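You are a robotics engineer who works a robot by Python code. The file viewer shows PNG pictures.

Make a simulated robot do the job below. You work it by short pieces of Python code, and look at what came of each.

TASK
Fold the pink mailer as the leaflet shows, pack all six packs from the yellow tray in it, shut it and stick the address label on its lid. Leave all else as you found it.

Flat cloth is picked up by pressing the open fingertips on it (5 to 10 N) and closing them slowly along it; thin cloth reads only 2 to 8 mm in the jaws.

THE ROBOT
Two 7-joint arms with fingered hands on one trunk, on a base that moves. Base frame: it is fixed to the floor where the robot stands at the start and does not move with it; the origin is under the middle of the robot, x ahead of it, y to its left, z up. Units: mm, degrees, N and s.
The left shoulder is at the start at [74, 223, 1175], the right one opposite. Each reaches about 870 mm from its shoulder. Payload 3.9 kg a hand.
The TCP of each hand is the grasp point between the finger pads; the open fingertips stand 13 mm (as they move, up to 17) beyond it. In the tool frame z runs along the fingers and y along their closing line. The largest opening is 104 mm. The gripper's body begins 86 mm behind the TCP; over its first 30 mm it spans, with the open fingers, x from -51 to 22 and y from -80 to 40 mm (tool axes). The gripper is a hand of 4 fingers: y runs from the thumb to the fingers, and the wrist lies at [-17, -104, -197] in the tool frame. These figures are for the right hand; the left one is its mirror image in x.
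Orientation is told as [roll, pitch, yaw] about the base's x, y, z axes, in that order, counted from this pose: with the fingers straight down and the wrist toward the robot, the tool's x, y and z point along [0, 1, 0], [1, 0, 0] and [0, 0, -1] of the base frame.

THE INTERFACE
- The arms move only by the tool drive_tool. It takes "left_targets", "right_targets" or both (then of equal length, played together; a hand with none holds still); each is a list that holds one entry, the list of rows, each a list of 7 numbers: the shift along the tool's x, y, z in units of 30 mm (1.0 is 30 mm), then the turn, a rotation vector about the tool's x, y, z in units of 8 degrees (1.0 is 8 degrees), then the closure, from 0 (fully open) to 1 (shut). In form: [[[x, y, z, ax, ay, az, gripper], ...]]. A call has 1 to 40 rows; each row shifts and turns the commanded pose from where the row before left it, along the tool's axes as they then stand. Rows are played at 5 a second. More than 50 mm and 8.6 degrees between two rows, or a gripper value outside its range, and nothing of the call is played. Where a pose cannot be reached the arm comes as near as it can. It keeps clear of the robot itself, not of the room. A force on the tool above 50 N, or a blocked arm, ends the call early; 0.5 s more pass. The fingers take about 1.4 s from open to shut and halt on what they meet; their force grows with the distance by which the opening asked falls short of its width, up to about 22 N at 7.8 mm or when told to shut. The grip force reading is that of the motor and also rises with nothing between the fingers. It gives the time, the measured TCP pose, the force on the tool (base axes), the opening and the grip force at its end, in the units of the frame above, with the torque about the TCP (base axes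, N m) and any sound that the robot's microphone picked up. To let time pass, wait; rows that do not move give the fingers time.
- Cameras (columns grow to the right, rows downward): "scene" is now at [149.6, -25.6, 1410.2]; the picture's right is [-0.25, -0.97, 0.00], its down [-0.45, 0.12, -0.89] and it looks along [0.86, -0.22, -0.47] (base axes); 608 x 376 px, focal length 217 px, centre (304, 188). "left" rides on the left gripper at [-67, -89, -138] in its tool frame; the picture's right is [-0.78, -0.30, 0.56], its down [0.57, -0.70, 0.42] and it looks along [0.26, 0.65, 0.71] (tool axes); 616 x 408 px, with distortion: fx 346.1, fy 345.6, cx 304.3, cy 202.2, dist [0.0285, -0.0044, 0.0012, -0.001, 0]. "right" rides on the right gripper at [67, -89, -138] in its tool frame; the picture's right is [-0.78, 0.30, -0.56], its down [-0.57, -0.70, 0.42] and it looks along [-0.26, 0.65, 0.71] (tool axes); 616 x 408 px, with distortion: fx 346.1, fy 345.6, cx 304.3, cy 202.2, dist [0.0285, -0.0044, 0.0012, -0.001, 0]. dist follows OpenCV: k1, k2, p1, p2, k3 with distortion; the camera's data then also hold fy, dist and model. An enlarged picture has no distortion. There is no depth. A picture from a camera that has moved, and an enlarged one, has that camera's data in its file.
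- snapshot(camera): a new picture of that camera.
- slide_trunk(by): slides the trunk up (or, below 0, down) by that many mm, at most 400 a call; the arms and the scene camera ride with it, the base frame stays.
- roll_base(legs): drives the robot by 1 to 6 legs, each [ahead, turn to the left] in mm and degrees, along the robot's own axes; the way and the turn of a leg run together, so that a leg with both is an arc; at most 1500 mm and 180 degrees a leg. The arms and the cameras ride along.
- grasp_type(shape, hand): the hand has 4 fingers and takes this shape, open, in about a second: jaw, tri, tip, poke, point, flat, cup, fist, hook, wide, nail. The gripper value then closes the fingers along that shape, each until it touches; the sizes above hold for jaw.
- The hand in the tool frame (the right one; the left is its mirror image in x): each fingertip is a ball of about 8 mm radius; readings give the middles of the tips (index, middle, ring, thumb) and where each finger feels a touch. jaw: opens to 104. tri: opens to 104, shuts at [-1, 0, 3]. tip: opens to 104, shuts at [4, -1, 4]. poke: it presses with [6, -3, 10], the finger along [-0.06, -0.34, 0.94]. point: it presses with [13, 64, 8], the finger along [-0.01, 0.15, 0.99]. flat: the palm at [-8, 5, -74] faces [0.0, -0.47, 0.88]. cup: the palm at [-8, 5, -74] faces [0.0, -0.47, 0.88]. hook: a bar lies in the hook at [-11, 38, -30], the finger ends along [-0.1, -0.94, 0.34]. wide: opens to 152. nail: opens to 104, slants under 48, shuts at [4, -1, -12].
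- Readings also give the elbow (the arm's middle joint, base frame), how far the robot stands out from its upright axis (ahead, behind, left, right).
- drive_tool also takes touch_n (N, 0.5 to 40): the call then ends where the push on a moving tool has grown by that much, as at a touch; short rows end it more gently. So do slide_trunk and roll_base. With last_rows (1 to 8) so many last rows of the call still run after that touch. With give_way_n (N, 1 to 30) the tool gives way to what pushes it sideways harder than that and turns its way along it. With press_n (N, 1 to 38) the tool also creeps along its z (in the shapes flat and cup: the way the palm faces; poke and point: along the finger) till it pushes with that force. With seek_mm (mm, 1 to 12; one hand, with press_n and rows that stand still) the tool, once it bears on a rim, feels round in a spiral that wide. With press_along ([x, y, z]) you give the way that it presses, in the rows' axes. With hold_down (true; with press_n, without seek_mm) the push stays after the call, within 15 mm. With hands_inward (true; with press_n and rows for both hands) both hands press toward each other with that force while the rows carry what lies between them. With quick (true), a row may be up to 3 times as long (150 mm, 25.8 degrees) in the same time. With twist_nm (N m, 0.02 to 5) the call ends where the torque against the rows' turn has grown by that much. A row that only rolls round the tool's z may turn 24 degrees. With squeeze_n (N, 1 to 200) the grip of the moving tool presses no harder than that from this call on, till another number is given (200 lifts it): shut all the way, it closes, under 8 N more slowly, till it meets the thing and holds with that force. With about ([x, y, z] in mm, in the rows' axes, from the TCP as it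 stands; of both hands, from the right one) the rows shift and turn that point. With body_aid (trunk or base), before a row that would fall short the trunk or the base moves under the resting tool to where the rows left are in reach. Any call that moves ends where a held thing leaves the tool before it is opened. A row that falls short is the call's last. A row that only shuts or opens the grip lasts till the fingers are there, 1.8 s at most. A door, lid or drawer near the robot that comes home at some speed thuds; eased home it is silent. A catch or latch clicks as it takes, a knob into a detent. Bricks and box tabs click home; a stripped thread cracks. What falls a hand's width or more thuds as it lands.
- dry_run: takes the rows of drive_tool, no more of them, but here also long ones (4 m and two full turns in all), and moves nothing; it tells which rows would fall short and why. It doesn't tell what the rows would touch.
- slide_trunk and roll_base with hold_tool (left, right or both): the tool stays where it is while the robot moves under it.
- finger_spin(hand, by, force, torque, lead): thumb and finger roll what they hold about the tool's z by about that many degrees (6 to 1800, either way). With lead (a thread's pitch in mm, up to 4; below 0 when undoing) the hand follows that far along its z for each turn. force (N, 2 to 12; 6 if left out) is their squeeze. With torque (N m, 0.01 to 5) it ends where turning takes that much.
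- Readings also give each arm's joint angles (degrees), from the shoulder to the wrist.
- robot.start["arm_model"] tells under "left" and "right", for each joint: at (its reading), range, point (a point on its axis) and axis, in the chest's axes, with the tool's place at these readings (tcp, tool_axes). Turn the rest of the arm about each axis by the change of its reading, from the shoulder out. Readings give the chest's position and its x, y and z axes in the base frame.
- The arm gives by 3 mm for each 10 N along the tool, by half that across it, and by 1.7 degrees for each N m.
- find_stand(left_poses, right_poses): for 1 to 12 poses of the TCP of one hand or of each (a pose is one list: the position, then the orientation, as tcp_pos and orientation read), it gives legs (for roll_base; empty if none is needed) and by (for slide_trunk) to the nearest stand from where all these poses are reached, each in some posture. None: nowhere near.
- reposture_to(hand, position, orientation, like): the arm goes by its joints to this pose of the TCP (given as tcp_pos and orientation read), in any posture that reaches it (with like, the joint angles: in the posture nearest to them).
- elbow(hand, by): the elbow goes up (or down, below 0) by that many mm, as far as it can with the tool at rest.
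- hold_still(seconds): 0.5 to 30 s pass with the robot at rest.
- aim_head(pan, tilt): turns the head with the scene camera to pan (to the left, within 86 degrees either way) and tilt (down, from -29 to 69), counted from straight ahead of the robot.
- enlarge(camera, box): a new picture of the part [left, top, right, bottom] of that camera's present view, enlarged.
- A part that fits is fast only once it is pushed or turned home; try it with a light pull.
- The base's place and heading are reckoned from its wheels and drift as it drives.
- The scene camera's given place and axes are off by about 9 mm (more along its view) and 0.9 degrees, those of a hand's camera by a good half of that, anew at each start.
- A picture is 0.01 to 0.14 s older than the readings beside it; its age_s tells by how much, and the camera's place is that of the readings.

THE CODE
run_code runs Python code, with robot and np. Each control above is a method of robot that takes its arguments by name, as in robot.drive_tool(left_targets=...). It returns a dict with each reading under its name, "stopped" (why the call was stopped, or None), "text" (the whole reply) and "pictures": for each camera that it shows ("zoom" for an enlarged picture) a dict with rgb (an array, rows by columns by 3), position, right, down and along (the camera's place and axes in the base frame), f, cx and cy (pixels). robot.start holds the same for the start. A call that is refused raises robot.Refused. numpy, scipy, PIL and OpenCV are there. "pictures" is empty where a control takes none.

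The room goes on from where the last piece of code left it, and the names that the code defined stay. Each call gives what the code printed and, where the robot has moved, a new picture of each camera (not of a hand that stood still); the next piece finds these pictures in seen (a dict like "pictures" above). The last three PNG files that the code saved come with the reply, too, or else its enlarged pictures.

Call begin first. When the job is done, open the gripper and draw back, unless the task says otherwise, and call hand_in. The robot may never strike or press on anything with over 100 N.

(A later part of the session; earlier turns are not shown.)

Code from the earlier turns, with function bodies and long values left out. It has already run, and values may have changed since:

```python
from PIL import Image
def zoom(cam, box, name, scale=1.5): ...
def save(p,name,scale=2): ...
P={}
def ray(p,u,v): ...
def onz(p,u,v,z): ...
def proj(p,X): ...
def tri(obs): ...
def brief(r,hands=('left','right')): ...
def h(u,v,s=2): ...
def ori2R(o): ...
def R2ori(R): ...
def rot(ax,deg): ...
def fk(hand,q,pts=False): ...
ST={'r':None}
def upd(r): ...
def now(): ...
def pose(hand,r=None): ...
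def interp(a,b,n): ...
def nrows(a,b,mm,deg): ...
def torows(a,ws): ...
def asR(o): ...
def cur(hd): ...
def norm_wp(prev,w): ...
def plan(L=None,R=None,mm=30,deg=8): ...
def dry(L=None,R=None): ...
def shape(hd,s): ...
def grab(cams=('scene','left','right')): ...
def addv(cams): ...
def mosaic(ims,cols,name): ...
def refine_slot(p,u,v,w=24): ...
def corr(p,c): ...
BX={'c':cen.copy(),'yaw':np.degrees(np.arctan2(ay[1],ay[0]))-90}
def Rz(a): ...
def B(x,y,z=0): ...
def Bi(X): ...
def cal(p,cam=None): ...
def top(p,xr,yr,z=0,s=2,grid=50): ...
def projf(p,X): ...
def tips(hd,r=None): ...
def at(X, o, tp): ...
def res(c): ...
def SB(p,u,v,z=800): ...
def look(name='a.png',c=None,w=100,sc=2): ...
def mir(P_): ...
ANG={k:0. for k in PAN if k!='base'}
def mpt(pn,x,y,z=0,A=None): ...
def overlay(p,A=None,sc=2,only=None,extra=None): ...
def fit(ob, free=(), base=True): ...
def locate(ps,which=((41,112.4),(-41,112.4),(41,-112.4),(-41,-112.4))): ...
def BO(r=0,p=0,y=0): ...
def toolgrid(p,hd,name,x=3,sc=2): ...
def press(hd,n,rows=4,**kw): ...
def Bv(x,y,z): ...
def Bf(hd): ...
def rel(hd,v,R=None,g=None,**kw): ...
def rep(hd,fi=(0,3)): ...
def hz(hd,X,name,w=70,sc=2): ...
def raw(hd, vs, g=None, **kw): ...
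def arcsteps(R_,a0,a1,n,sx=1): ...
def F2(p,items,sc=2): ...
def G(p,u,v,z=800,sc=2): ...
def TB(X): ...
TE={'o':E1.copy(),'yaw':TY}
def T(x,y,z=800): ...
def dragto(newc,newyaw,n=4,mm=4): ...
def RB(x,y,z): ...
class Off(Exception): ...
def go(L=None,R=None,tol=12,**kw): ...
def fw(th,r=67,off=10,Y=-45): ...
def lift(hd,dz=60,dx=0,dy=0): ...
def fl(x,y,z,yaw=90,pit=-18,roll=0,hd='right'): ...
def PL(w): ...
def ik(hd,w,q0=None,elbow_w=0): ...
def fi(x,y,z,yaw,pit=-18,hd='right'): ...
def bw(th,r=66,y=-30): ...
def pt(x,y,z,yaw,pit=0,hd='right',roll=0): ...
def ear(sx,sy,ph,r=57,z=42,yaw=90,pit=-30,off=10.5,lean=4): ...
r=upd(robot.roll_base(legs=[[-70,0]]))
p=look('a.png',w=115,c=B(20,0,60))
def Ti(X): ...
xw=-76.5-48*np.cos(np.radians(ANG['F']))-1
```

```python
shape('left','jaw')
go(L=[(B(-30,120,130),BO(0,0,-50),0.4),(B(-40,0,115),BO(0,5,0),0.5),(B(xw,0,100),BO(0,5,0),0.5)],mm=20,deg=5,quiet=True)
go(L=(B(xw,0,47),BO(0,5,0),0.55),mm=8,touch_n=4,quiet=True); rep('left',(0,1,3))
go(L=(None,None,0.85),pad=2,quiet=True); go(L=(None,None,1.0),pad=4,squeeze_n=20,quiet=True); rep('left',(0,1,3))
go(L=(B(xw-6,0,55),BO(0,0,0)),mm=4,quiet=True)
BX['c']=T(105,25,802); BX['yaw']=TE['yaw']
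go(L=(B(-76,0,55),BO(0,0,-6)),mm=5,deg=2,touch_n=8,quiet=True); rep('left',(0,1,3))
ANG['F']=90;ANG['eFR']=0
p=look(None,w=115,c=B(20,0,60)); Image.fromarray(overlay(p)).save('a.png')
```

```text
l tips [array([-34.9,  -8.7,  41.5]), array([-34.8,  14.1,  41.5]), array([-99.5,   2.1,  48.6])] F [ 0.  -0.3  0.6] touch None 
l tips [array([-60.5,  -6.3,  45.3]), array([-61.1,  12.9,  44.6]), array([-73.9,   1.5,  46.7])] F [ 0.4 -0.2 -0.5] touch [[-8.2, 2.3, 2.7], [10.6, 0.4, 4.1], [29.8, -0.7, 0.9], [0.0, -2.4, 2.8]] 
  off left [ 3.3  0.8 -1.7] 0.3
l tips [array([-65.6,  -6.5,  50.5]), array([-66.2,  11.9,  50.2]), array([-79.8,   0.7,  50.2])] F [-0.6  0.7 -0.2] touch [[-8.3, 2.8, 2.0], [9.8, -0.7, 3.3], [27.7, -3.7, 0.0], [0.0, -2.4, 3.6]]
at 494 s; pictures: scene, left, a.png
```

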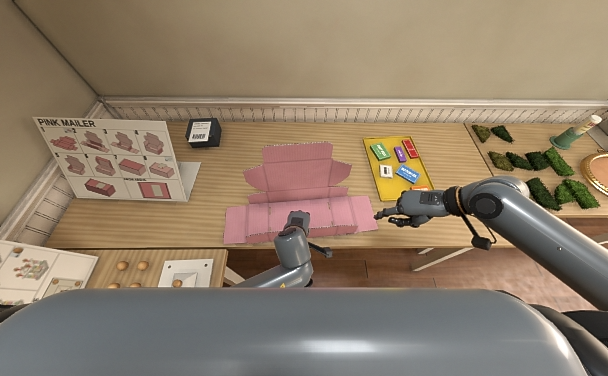

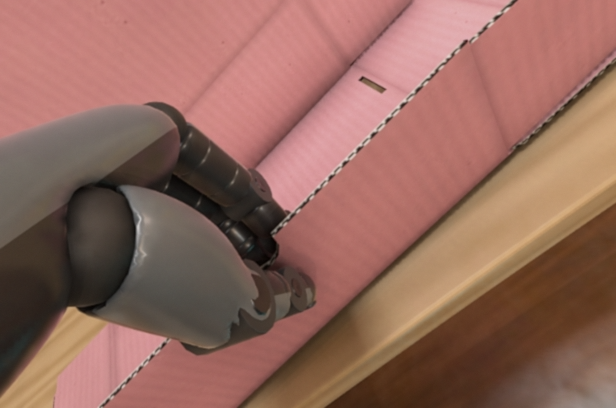

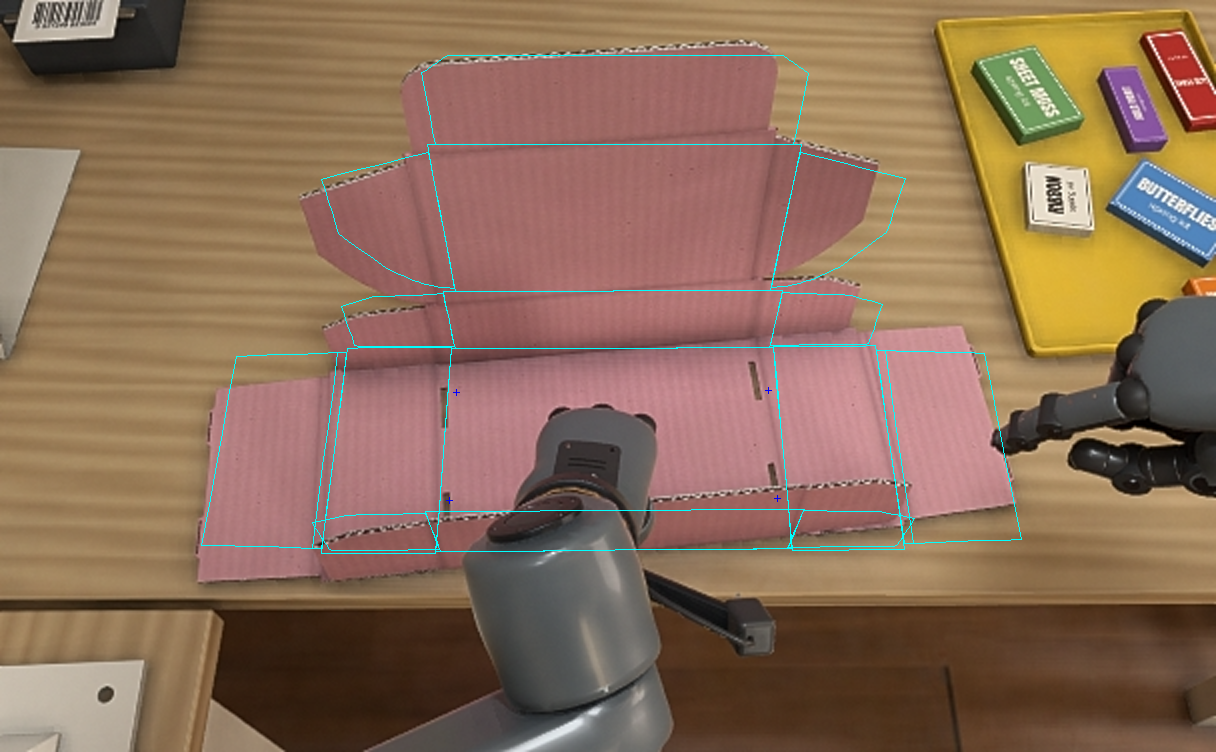

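```python
go(L=(B(-76,-2,53),BO(0,0,-12)),mm=5,deg=2,touch_n=8,quiet=True)
go(L=(B(-76,-2,40),),mm=1.5,touch_n=3,quiet=True); rep('left',(0,1,3))
press('left',8,rows=5)
p=look('a.png',w=115,c=B(20,0,60))
```

```text
l tips [array([-71. , -11.7,  46.4]), array([-71. ,   6.3,  46.4]), array([-84.9,  -2.2,  46.6])] F [-0.6 -0.2  0.1] touch [[-7.5, 2.5, 2.5], [9.2, -0.7, 3.1], [28.3, -4.9, 0.0], [1.8, -1.8, 3.1]] stopped in row 6 (left hand): the force on the tool changed 
L [897.9 163.9 850.8] [ -0.3  -0.3 -17.4] F [0.7 1.8 6.9] w 0.0 ff 20.3 elb [ 654.2  520.4 1080.5]
  > left_touch: [[-8.7, 2.5, 3.0], [9.7, -0.5, 3.2], [28.0, -4.6, 0.2], [0.6, -1.9, 3.3]]
at 498 s; pictures: scene, left, a.png
```

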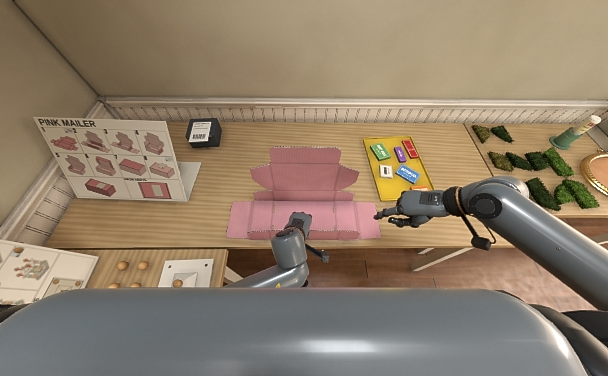

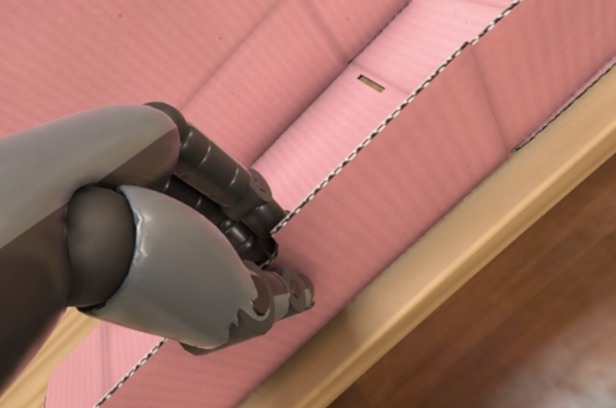

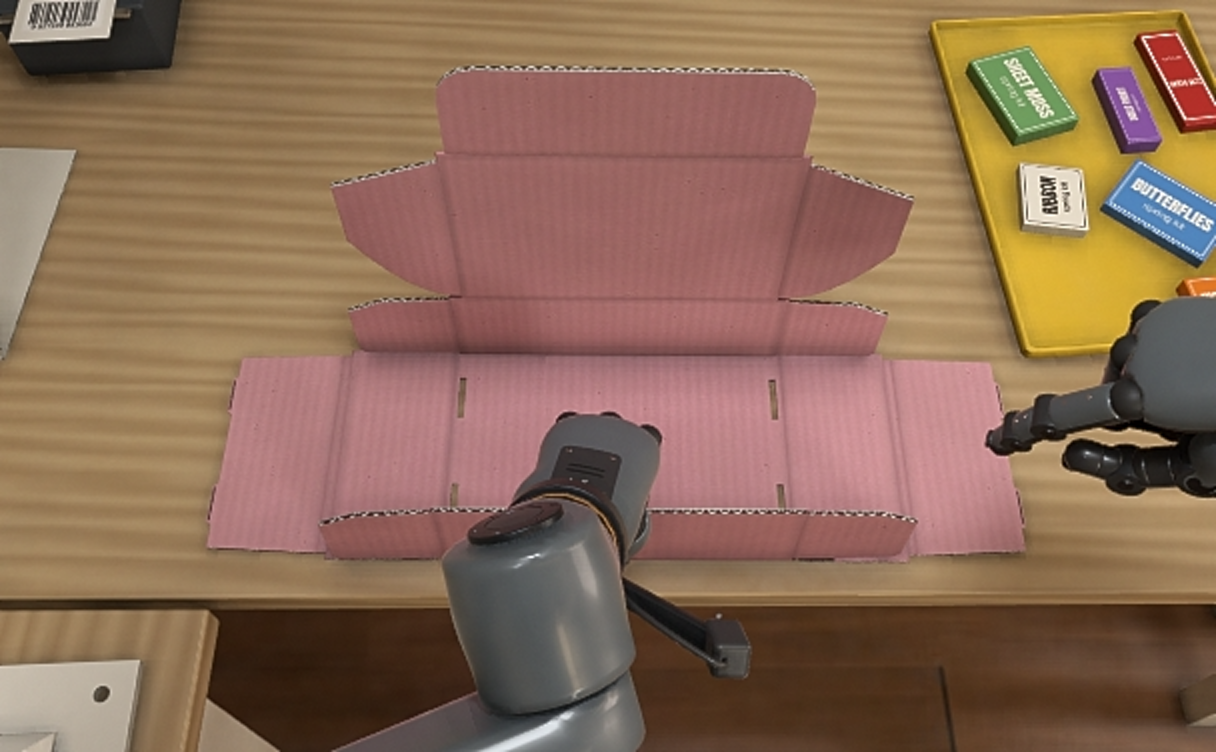

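```python
fit(F2(p,[((462,398),'base',(41,112.4)),((773,399),'base',(41,-112.4)),((208,548),'iL',(-71,275)),((1025,551),'iR',(-71,-275)),((991,363),'iR',(71,-275)),((242,357),'iL',(71,275)),((434,509),'F',(-152,116)),((809,511),'F',(-152,-116)),((790,297),'K',(152,-116)),((435,153),'lid',(302.5,107.5)),((811,157),'lid',(302.5,-107.5))]),free=['F','K','lid']); print(BX)
d=48*(np.cos(np.radians(84))-np.cos(np.radians(ANG['F']+0)))
print(d)
raw('left',[(-d/4,0,0)]*4,press_n=8); rep('left',(0,3))
press('left',10,rows=4,hold_down=True)
ANG['F']=84
p=look(None,w=115,c=B(20,0,60)); Image.fromarray(overlay(p)).save('a.png')
```

```text
fit: shift [-5.8 -6.6 -0.6] {'F': 93.9, 'K': 86.3, 'lid': 2.2} res [ 0.  -0.6  0.6 -0.2 -1.1 -0.2  1.2 -0.2  0.2 -0.  -0.   0.8 -1.6  0.   0.1 -0.2 -0.2  0.   0.5  0.2  0.4 -0.2]
{'c': array([969.3, 152.8, 802. ]), 'yaw': np.float64(-6.375440519836231)}
8.312070319243274
l tips [array([-71.6,  -5.1,  45.4]), array([-86.1,   4.7,  45.1])] F [2.2 1.4 7.9] touch [[-8.0, 2.9, 4.4], [10.4, -0.8, 4.0], [28.2, -3.7, 1.7], [1.0, -1.8, 1.2]] 
L [891.4 164.8 849.9] [ -0.3  -0.6 -17.4] F [1.6 1.5 9.8] w 0.0 ff 19.9 elb [ 646.3  523.5 1078.4]
  > left_touch: [[-8.2, 2.2, 4.1], [10.1, -0.8, 2.8], [28.1, -5.5, 1.1], [1.0, -1.9, 2.0]]
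at 500 s; pictures: scene, left, a.png
```

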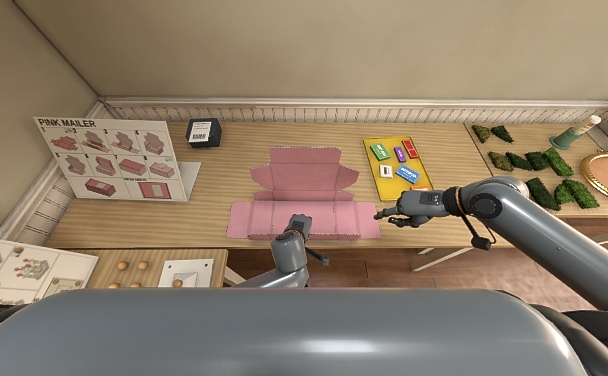

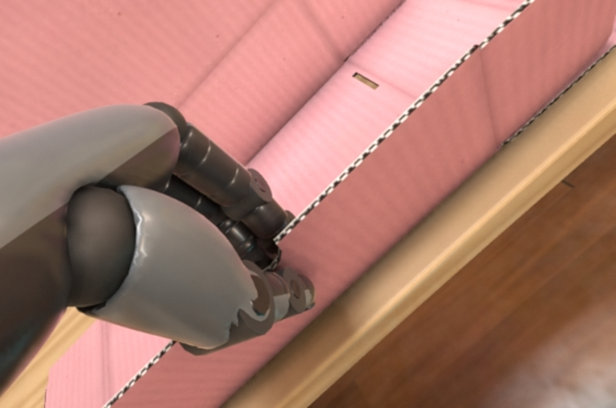

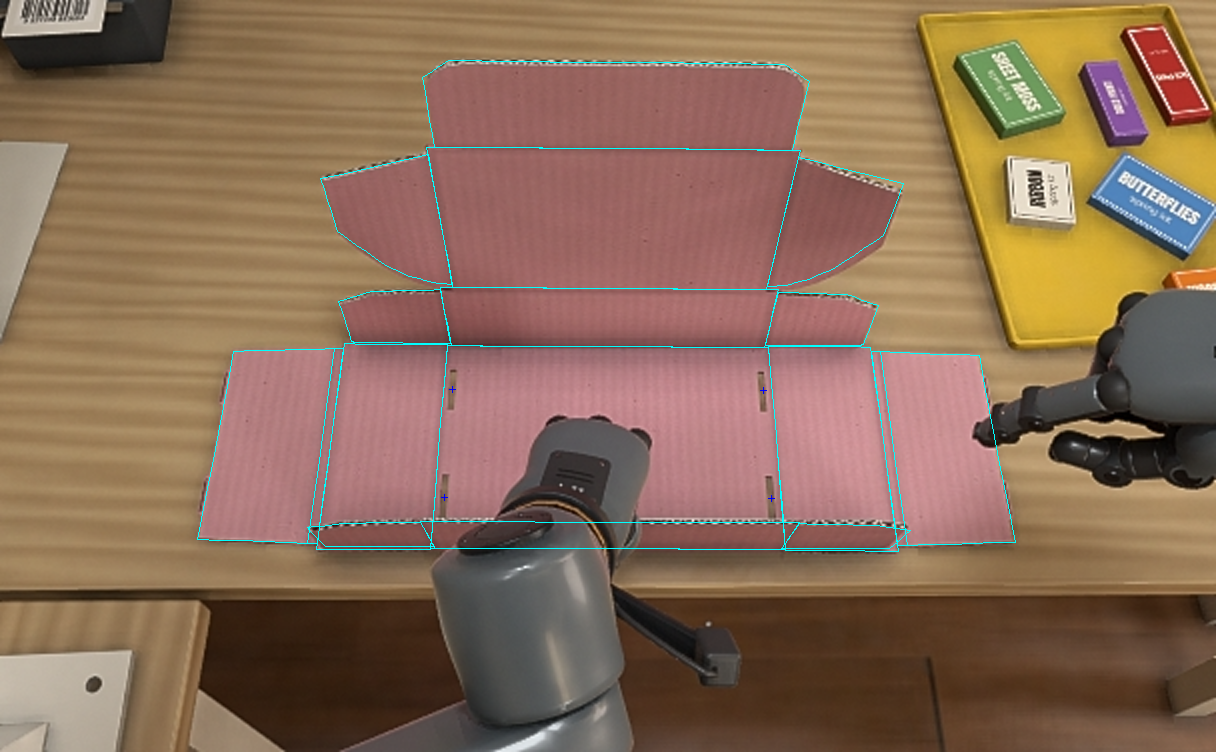

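```python
ANG['F']=86
E=dict(z=36,yaw=80,pit=-22,r=58)
go(R=[pt(-105,-200,120,70,-15),pt(-103,-175,36,80,-22)],mm=15,deg=5,quiet=True)
def earseq(sx,sy,angs,E,tn=5):
    hd='left' if sy>0 else 'right'
    for a0,a1 in zip(angs[:-1],angs[1:]):
        ws=[ear(sx,sy,a,**(E(a) if callable(E) else E)) for a in np.linspace(a0,a1,max(2,int(abs(a1-a0)/5)+1))]
        r=go(**{hd[0].upper():ws},mm=5,pad=2,quiet=True,touch_n=tn); print(a1,end=' '); rep(hd,(0,))
        if r['stopped'] or np.linalg.norm(Bf(hd))>tn: return False
    return True
ok=earseq(-1,-1,[0,20,45,70],E)
ANG['eFR']=70
p=look(None,w=80,c=B(0,-100,40)); Image.fromarray(overlay(p)).save('a.png')
```

```text
20 r tips [array([ -70. , -175.3,   34.8])] F [-0.   0.2 -0.6] touch [[8.0, 68.2, 4.6], None, None, None] 
45 r tips [array([ -45.1, -165.3,   38.7])] F [-1.2  0.2  0.5] touch [[9.2, 70.1, 5.4], None, None, None] 
70 r tips [array([ -26.9, -142.4,   36.2])] F [-0.3 -0.2 -0.4] touch [[9.6, 70.9, 4.0], None, None, None]
at 513 s; pictures: scene, right, a.png
```

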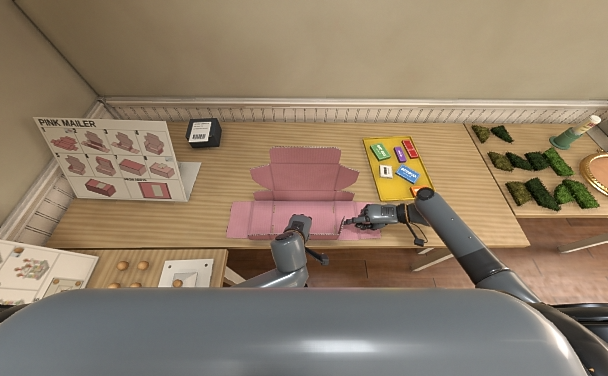

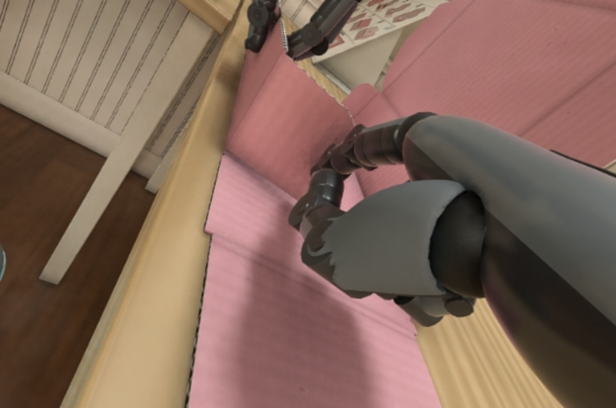

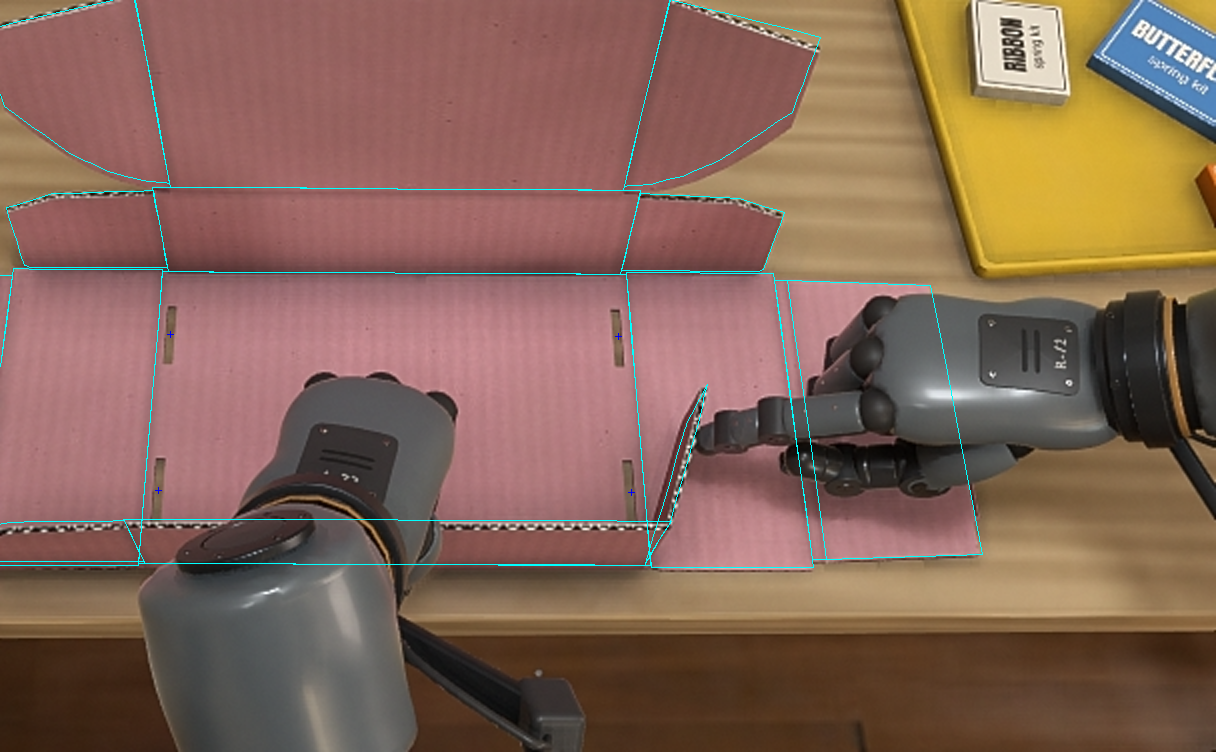

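```python
ok=earseq(-1,-1,[70,100,120,135],E)
ANG['eFR']=135
p=look(None,w=80,c=B(0,-100,40)); Image.fromarray(overlay(p)).save('b.png')
earseq(-1,-1,[135,70],E)
ANG['eFR']=90
p=look(None,w=80,c=B(0,-100,40)); Image.fromarray(overlay(p)).save('a.png')
```

```text
100 r tips [array([ -21.2, -119. ,   35.4])] F [-0.4 -0.  -0.3] touch [[17.2, 69.1, 6.8], None, None, None] 
120 r tips [array([-23.1, -97.8,  35.6])] F [ 0.8 -1.   0.6] touch [[17.9, 68.1, 5.5], None, None, None] 
135 r tips [array([-31. , -82.9,  37.9])] F [ 0.4 -0.4  0.5] touch [[18.2, 70.0, 5.7], None, None, None] 
70 r tips [array([ -28.3, -145.9,   35.7])] F [ 0.1 -1.   0.4] touch None
at 527 s; pictures: scene, right, b.png, a.png
```

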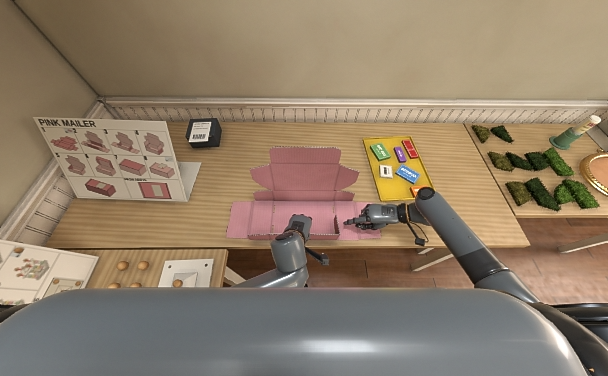

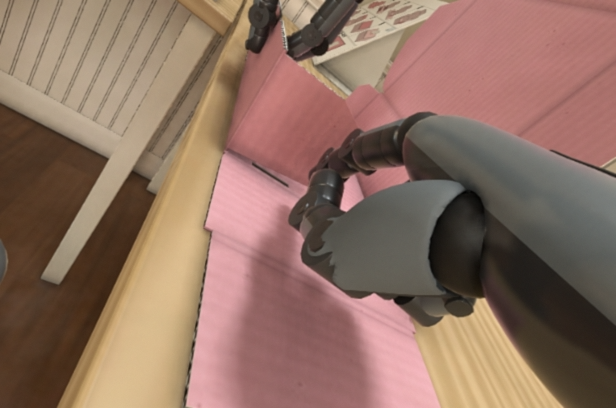

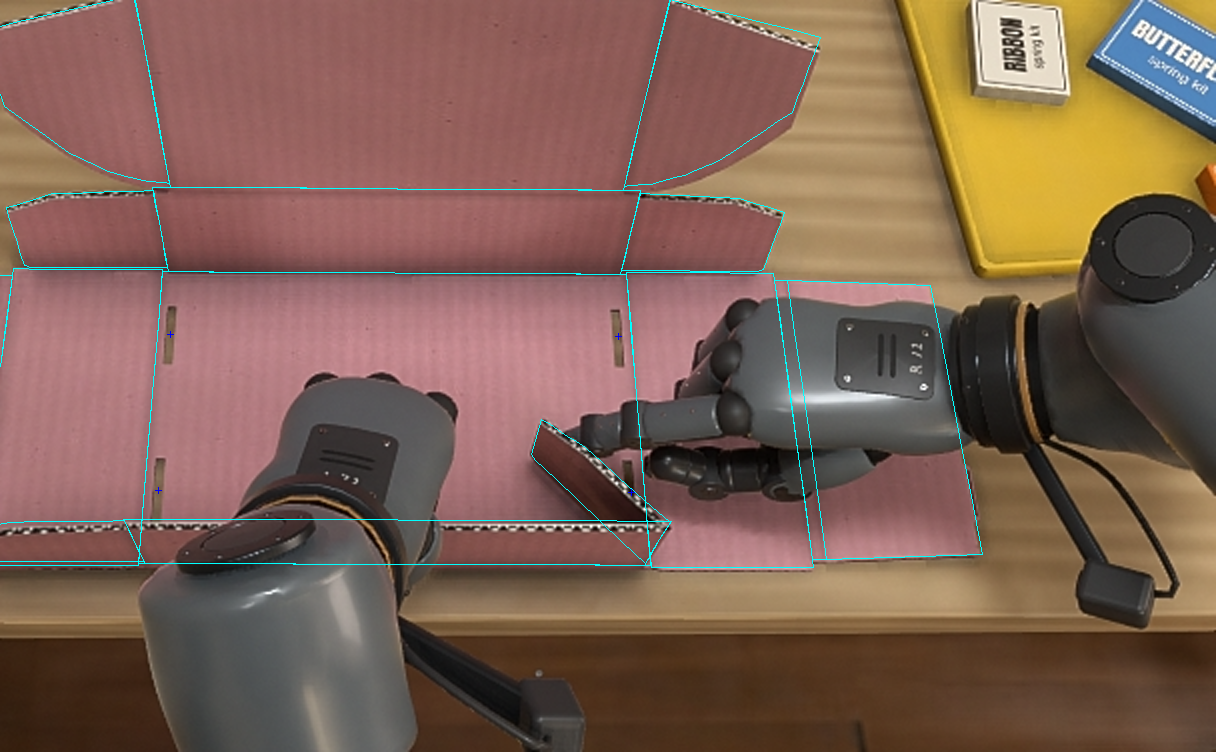

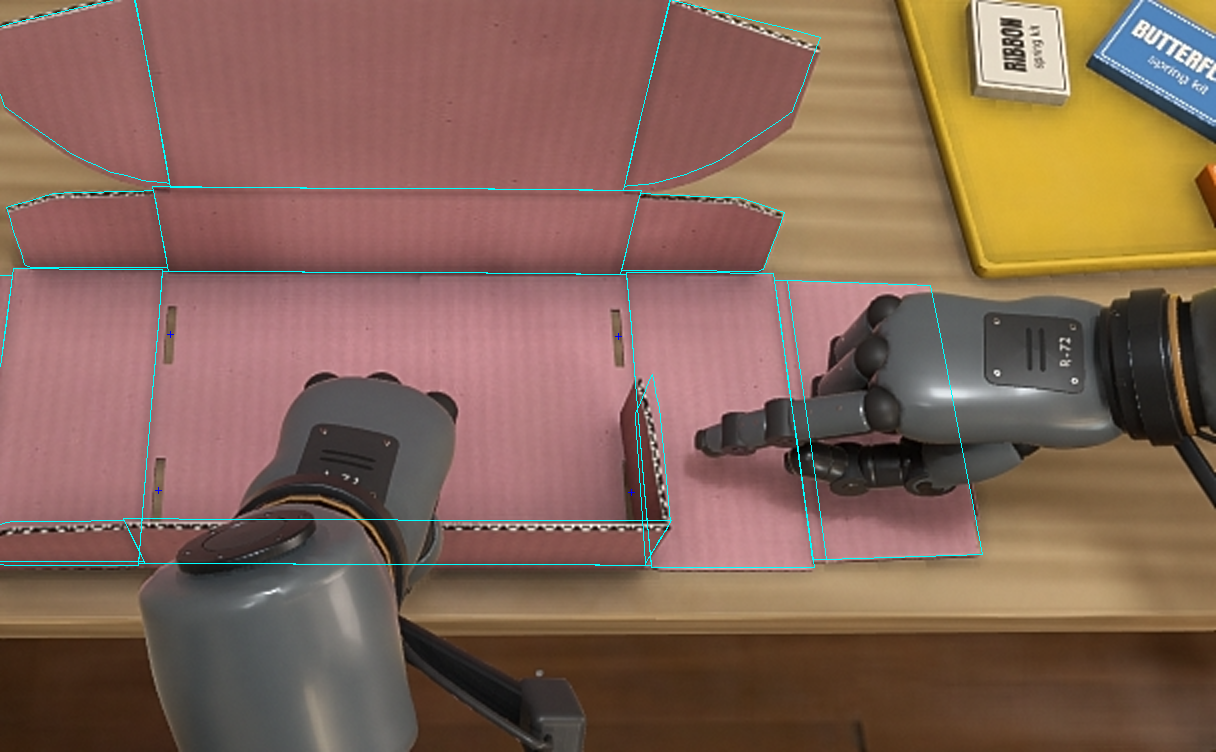

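```python
ANG['eFR']=96
go(R=[pt(-30,-190,45,80,-22),pt(20,-225,70,75,-22)],mm=12,quiet=True)
raw('left',[(0,0,0)]*2,g=0.6,squeeze_n=200); lift('left',50)
go(L=[(B(-40,5,112),BO(0,0,0),0.5),(B(0,10,100),BO(0,0,0),0.4),(B(0,10,24),BO(0,0,0),0.4)],mm=12,deg=5,quiet=True,touch_n=4)
go(L=(B(0,10,24),BO(0,0,0),0.0),pad=3,quiet=True); rep('left',(0,1,2,3))
go(L=(B(4,10,20),),mm=2,quiet=True); rep('left',(0,1,2,3))
go(L=(B(4,10,0),),mm=1.5,touch_n=3,quiet=True)
press('left',10,rows=5,hold_down=True); rep('left',(0,1,2,3))
p=look(None,w=115,c=B(20,0,60)); Image.fromarray(overlay(p)).save('a.png')
```

```text
off left [ 1.1 -2.5 -1.8] 0.2
l tips [array([57.4, -2.6, 21.6]), array([57.4, 20.9, 21.8]), array([58.3, 44.3, 23.4]), array([-61.2,   9.9,  23.7])] F [-1.1  0.8  0.7] touch None 
l tips [array([62.7, -3.1, 15.6]), array([62.7, 20.4, 15.8]), array([64.1, 44.2, 17.4]), array([-55.9,   9.4,  17.7])] F [-0.8  0.8 -0.3] touch [None, [11.1, 74.1, -10.3], None, None] 
L [975.7 162.8 812.4] [ 0.  -1.2 -6.4] F [-1.9  0.7  9.3] w 103.7 ff 0.0 elb [ 686.8  478.5 1072.2]
  > left_touch: [-, [10.6, 63.1, 11.7], -, -]
l tips [array([64. , -1.6,  8.5]), array([64.9, 21.3,  7.3]), array([65.3, 45.7, 10.4]), array([-54.6,  10.8,   8.1])] F [-2.   0.5  9.3] touch [None, [10.6, 63.1, 11.7], None, None]
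at 545 s; pictures: scene, right, left, a.png
```

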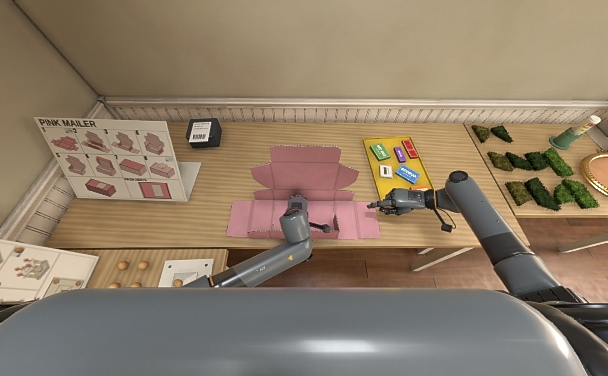

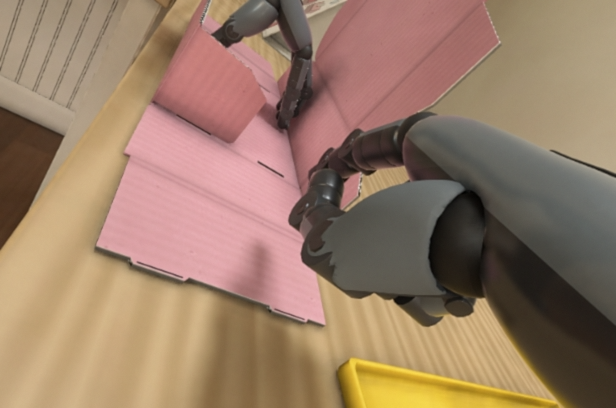

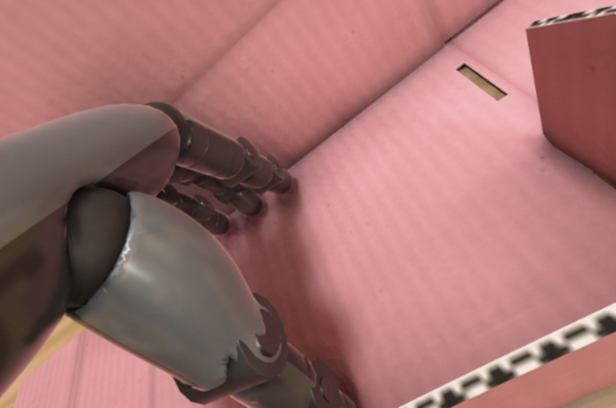

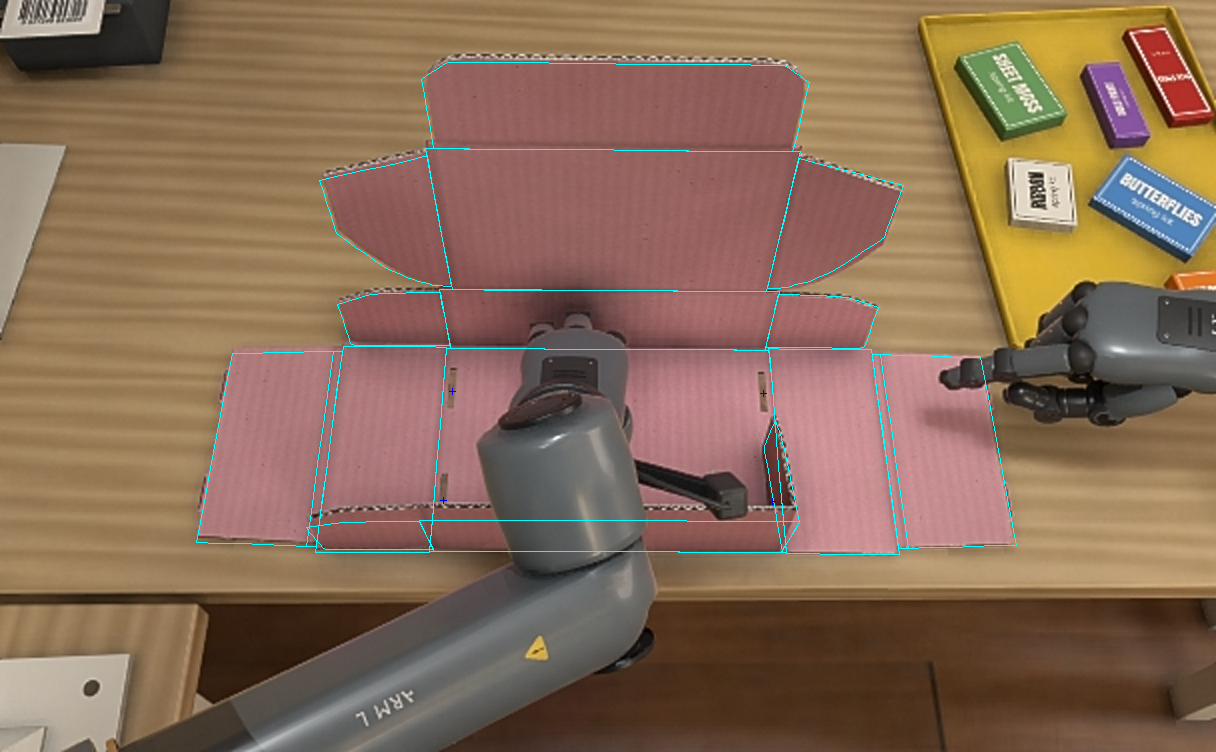

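```python
ANG['F']=93; ANG['K']=85
press('left',18,rows=5,hold_down=True); rep('left',(0,1,2,3))
go(R=[pt(110,-222,55,85,-22),pt(108,-205,36,85,-22),pt(104,-174,36,85,-22)],mm=10,quiet=True,touch_n=3); rep('right',(0,))
EB=lambda a: dict(z=34,yaw=np.interp(a,[0,30,100,135],[85,85,58,55]),pit=-22,r=58,lean=5)
ok=earseq(1,-1,[-5,20,45,70],EB)
ANG['eKR']=70
p=look(None,w=80,c=B(0,-100,40)); Image.fromarray(overlay(p)).save('a.png')
```

```text
L [975.9 162.5 812.3] [ 0.  -1.8 -6.3] F [-2.3  3.3 17.7] w 103.4 ff 0.0 elb [ 683.2  472.6 1068.8]
  > left_touch: [-, [11.3, 62.3, 12.0], -, [-0.1, -61.7, 7.5]]
l tips [array([64.3, -1.8,  9. ]), array([63.9, 21.7,  8.3]), array([65.4, 45.6, 10.9]), array([-54.8,  10.3,   7.5])] F [-2.7  3.  17.7] touch [None, [11.3, 62.3, 12.0], None, [-0.1, -61.7, 7.5]] 
  off right [-14.8 -47.8  22.1] 1.3
time: 550.1
left_tcp_pos: [975.4, 162.2, 812.7]
left_orientation: [0.1, -1.5, -6.1]
left_ft_force: [-3.4, 2.8, 18.5]
left_still pressing with: 18
left_torque: [0.12, -0.63, 0.18]
left_width: 94.4
left_finger_force: 0.0
left_shape: jaw
left_fingertips: [[-12.2, 58.7, 3.1], [10.5, 60.0, 3.9], [35.1, 60.0, 1.3], [-1.4, -56.5, 1.2]]
left_touch: [-, [10.1, 62.5, 12.1], -, [-2.6, -62.7, 9.2]]
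left_joint angles: [4.9, 13.5, -60.2, 86.8, -26.6, -61.9, 73.4]
left_elbow: [682.9, 474.0, 1071.5]
right_tcp_pos: [1039.6, -139.5, 836.4]
right_orientation: [0.1, -22.1, 77.3]
right_ft_force: [-0.5, -0.3, 0.2]
right_torque: [0.03, 0.02, -0.01]
right_width: 0.2
right_finger_force: 0.0
right_shape: point
right_fingertips: [[12.9, 62.3, 0.3], [-10.2, -7.0, -55.7], [-30.1, -9.9, -60.9], [19.2, 30.2, -26.3]]
right_joint angles: [39.0, 31.7, -15.7, 22.6, 100.4, -85.9, -116.6]
right_elbow: [787.7, -152.0, 1188.2]
right hand out of reach, approached as far as the arm can: row 10 (row 10: the arm is stretched; short by 5.0 mm and 0.0 degrees)
right joints allow a turn about the tool's z of: [240.0, 0.0]
trunk travel left (down, up): [-810.0, 130.0]
robot x, y, heading: [546.2, 222.9, -6.4]
stands out: [602.0, 240.0, 339.0, 530.0]
chest position: [543.1, 223.7, 1356.7]
chest axes: [[0.9937, -0.1119, 0.0026], [0.1119, 0.9937, 0.0001], [-0.0026, 0.0002, 1.0]]
head pan, tilt: [0.0, 58.0]
Traceback (most recent call last):
  File "code76", line 4, in <module>
    go(R=[pt(110,-222,55,85,-22),pt(108,-205,36,85,-22),pt(104,-174,36,85,-22)],mm=10,quiet=True,touch_n=3); rep('right',(0,))
    ~~^^^^^^^^^^^^^^^^^^^^^^^^^^^^^^^^^^^^^^^^^^^^^^^^^^^^^^^^^^^^^^^^^^^^^^^^^^^^^^^^^^^^^^^^^^^^^^^^^^^^^
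  File "code39", line 11, in go
    if (e>tol and 'press_n' not in kw) or ea>5: print(r['text']); raise Off(k)
                                                                  ^^^^^^^^^^^^
Off: right
at 550 s; pictures: scene, right, left
```

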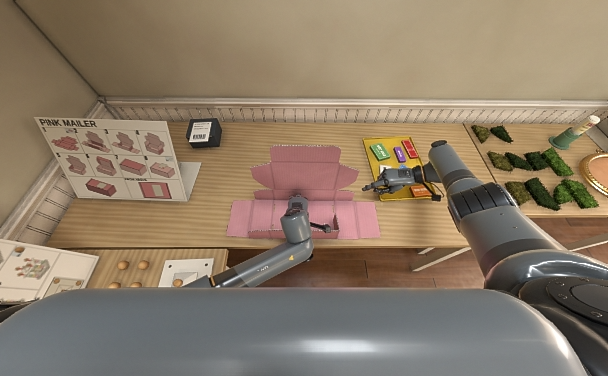

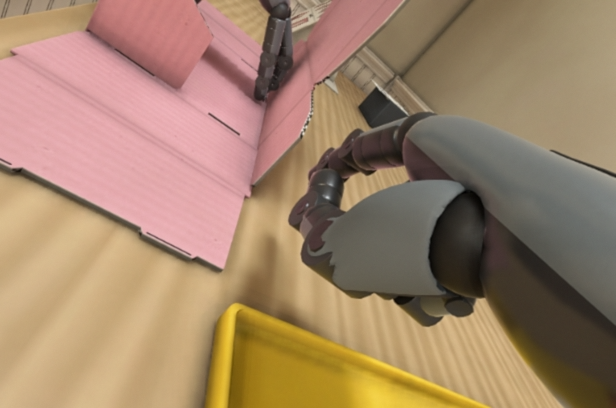

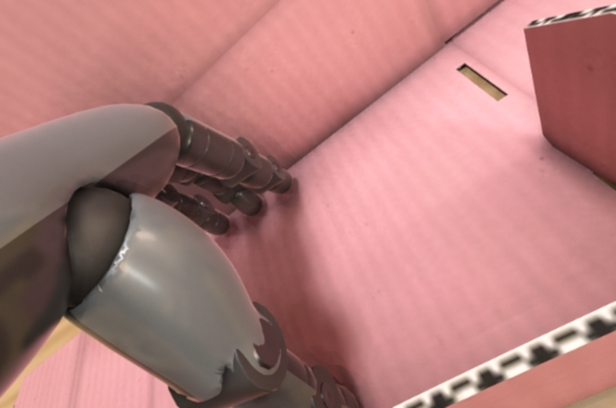

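```python
r=upd(robot.slide_trunk(by=-70,hold_tool='both')); brief(r)
press('left',18,rows=4,hold_down=True); rep('left',(0,1,2,3))
EB=lambda a: dict(z=34,yaw=np.interp(a,[0,30,100,135],[78,78,58,55]),pit=-18,r=58,lean=5)
pth=[pt(106,-207,40,78,-18),pt(102,-174,34,78,-18)]
dry(R=pth+[ear(1,-1,a,**EB(a)) for a in (0,30,60,90,135)]);
```

```text
L [976.5 162.8 812.7] [ 0.2 -1.4 -6.3] F [-2.9  2.1 17. ] w 92.2 ff 0.0 elb [ 683.4  481.2 1002.5]
R [1039.9 -139.7  836.7] [  0.1 -21.9  77.1] F [-0.1 -0.2 -0.1] w 0.2 ff 0.1 elb [ 716.3 -186.  1089.3]
  > left_touch: [-, [10.5, 63.1, 12.2], -, [-4.1, -63.1, 8.8]]
L [976.5 162.8 812.7] [ 0.2 -1.4 -6.3] F [-4.6  1.7 18.7] w 92.2 ff 0.1 elb [ 683.4  481.2 1002.5]
  > left_touch: [-, [10.7, 63.0, 13.0], -, [-4.3, -62.9, 9.4]]
l tips [array([64.8, -1.4,  9. ]), array([66.1, 21.3,  8.3]), array([66. , 45.9, 11. ]), array([-50.4,   9.3,   8.1])] F [-4.8  1.2 18.7] touch [None, [10.7, 63.0, 13.0], None, [-4.3, -62.9, 9.4]] 
every row is in reach
right fingertips at the last pose, as now bent (base frame): [[991.0, 67.0, 836.0], [954.0, -11.0, 868.0], [965.0, -27.0, 871.0], [961.0, 42.0, 851.0]]
at 555 s; pictures: scene
```

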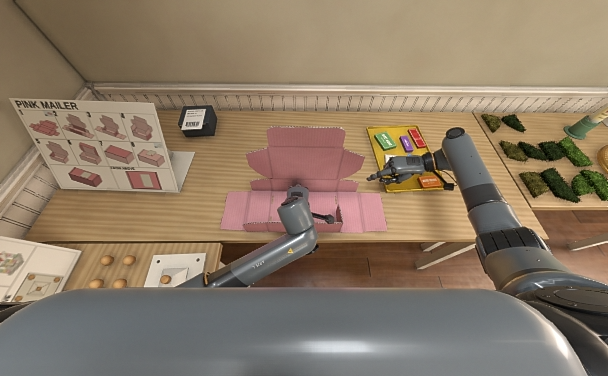

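```python
q=cal(dict(P['s2'],cam='scene'))
for b,t in (((637,345),(640,293)),((607,312),(609,259)),((652,296),(661,246)),((650,270),(652,240))):
    X=G(q,*b,822); o,d=ray(q,*h(*t)); s_=np.dot(X[:2]-o[:2],d[:2])/np.dot(d[:2],d[:2]); print(X,o+d*s_)
r=upd(robot.elbow(hand='left',by=60)); brief(r,('left',))
```

```text
[519.8 537.2 822. ] [518.1 538.6 943. ]
[531.8 656.3 822. ] [533.7 655.  947.7]
[647.8 648.  822. ] [653.3 642.8 943.9]
[711.2 733.2 822. ] [709.7 734.5 899.4]
L [977.  162.8 812.7] [ 0.2 -1.6 -6.2] F [-2.1  2.7 18.7] w 93.8 ff 0.0 elb [ 811.4  523.4 1067. ]
  > left_touch: [-, [11.3, 63.0, 12.2], -, [-3.9, -62.6, 8.5]]
at 558 s; pictures: scene
```

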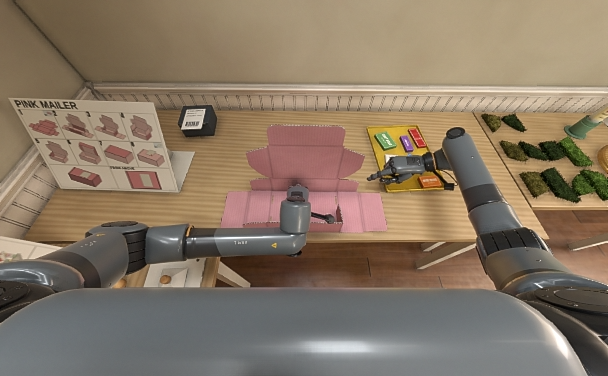

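```python
go(R=pth,mm=10,quiet=True,touch_n=3); rep('right',(0,))
ok=earseq(1,-1,[-5,20,45,70],EB)
ANG['eKR']=70
p=look(None,w=90,c=B(0,-100,40)); Image.fromarray(overlay(p)).save('a.png')
```

```text
r tips [array([ 103.8, -176.7,   34.7])] F [-0.1  0.4 -0.1] touch None 
20 r tips [array([  69.4, -172.2,   32.2])] F [1.1 1.  1.3] touch [[21.3, 61.1, -18.1], None, None, None] 
45 r tips [array([  46.1, -163.2,   34.3])] F [-0.1 -1.9  0.3] touch [[17.7, 69.7, 4.8], None, None, None] 
70 r tips [array([  26.9, -145.8,   33.9])] F [ 0.8 -1.5 -0.3] touch [[18.5, 71.2, 4.6], None, None, None]
at 573 s; pictures: scene, right, a.png
```

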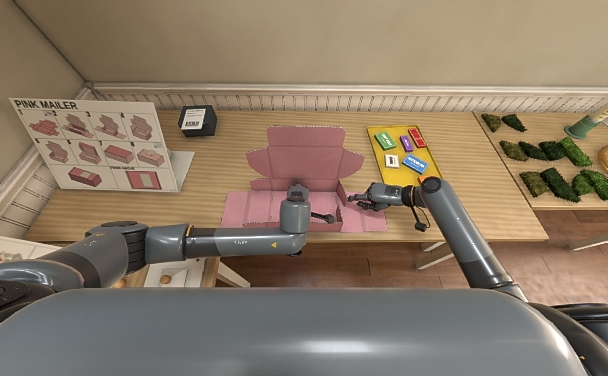

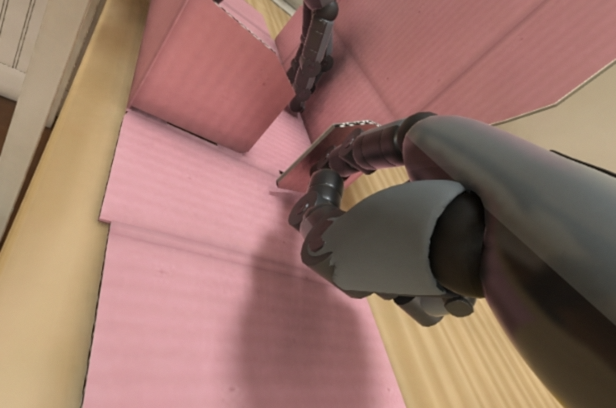

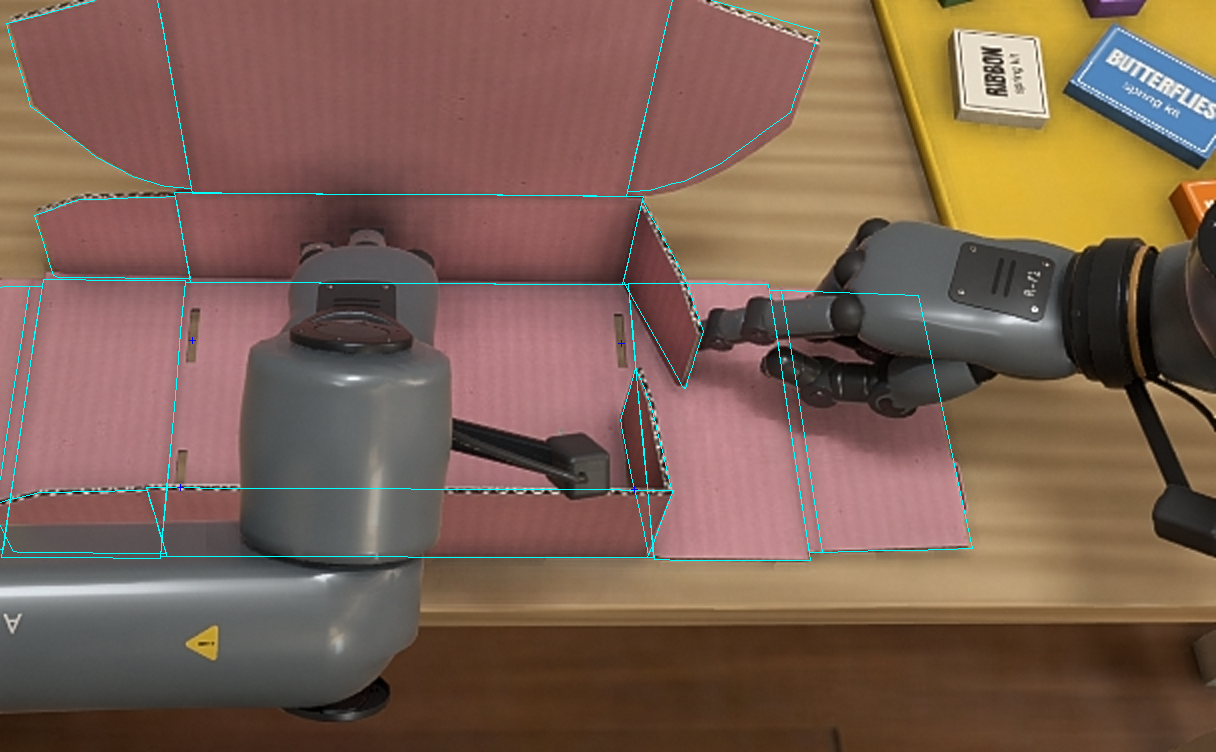

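```python
EB=lambda a: dict(z=34,yaw=np.interp(a,[0,30,70,135],[78,78,67,69]),pit=-18,r=58,lean=5)
ok=earseq(1,-1,[70,100,120,135],EB)
ANG['eKR']=135
p=look(None,w=90,c=B(0,-100,40)); Image.fromarray(overlay(p)).save('b.png')
earseq(1,-1,[135,70],EB)
ANG['eKR']=96
go(R=[pt(10,-190,50,67,-18),pt(-10,-215,130,60,-10)],mm=12,quiet=True)
p=look(None,w=90,c=B(0,-100,40)); Image.fromarray(overlay(p)).save('a.png')
```

```text
100 r tips [array([  21. , -115. ,   33.9])] F [ 0.5 -0.3  0.3] touch [[17.9, 70.5, 5.7], None, None, None] 
120 r tips [array([ 23.9, -97.2,  32.5])] F [-1.5 -1.2 -0.4] touch [[8.7, 70.0, 6.1], None, None, None] 
135 r tips [array([ 31.2, -81.8,  34.1])] F [ 0.2 -0.6  0.1] touch [[8.8, 71.7, 6.0], None, None, None] 
70 r tips [array([  29.2, -146. ,   33.9])] F [ 0.2  0.  -0.2] touch None
at 593 s; pictures: scene, right, b.png, a.png
```

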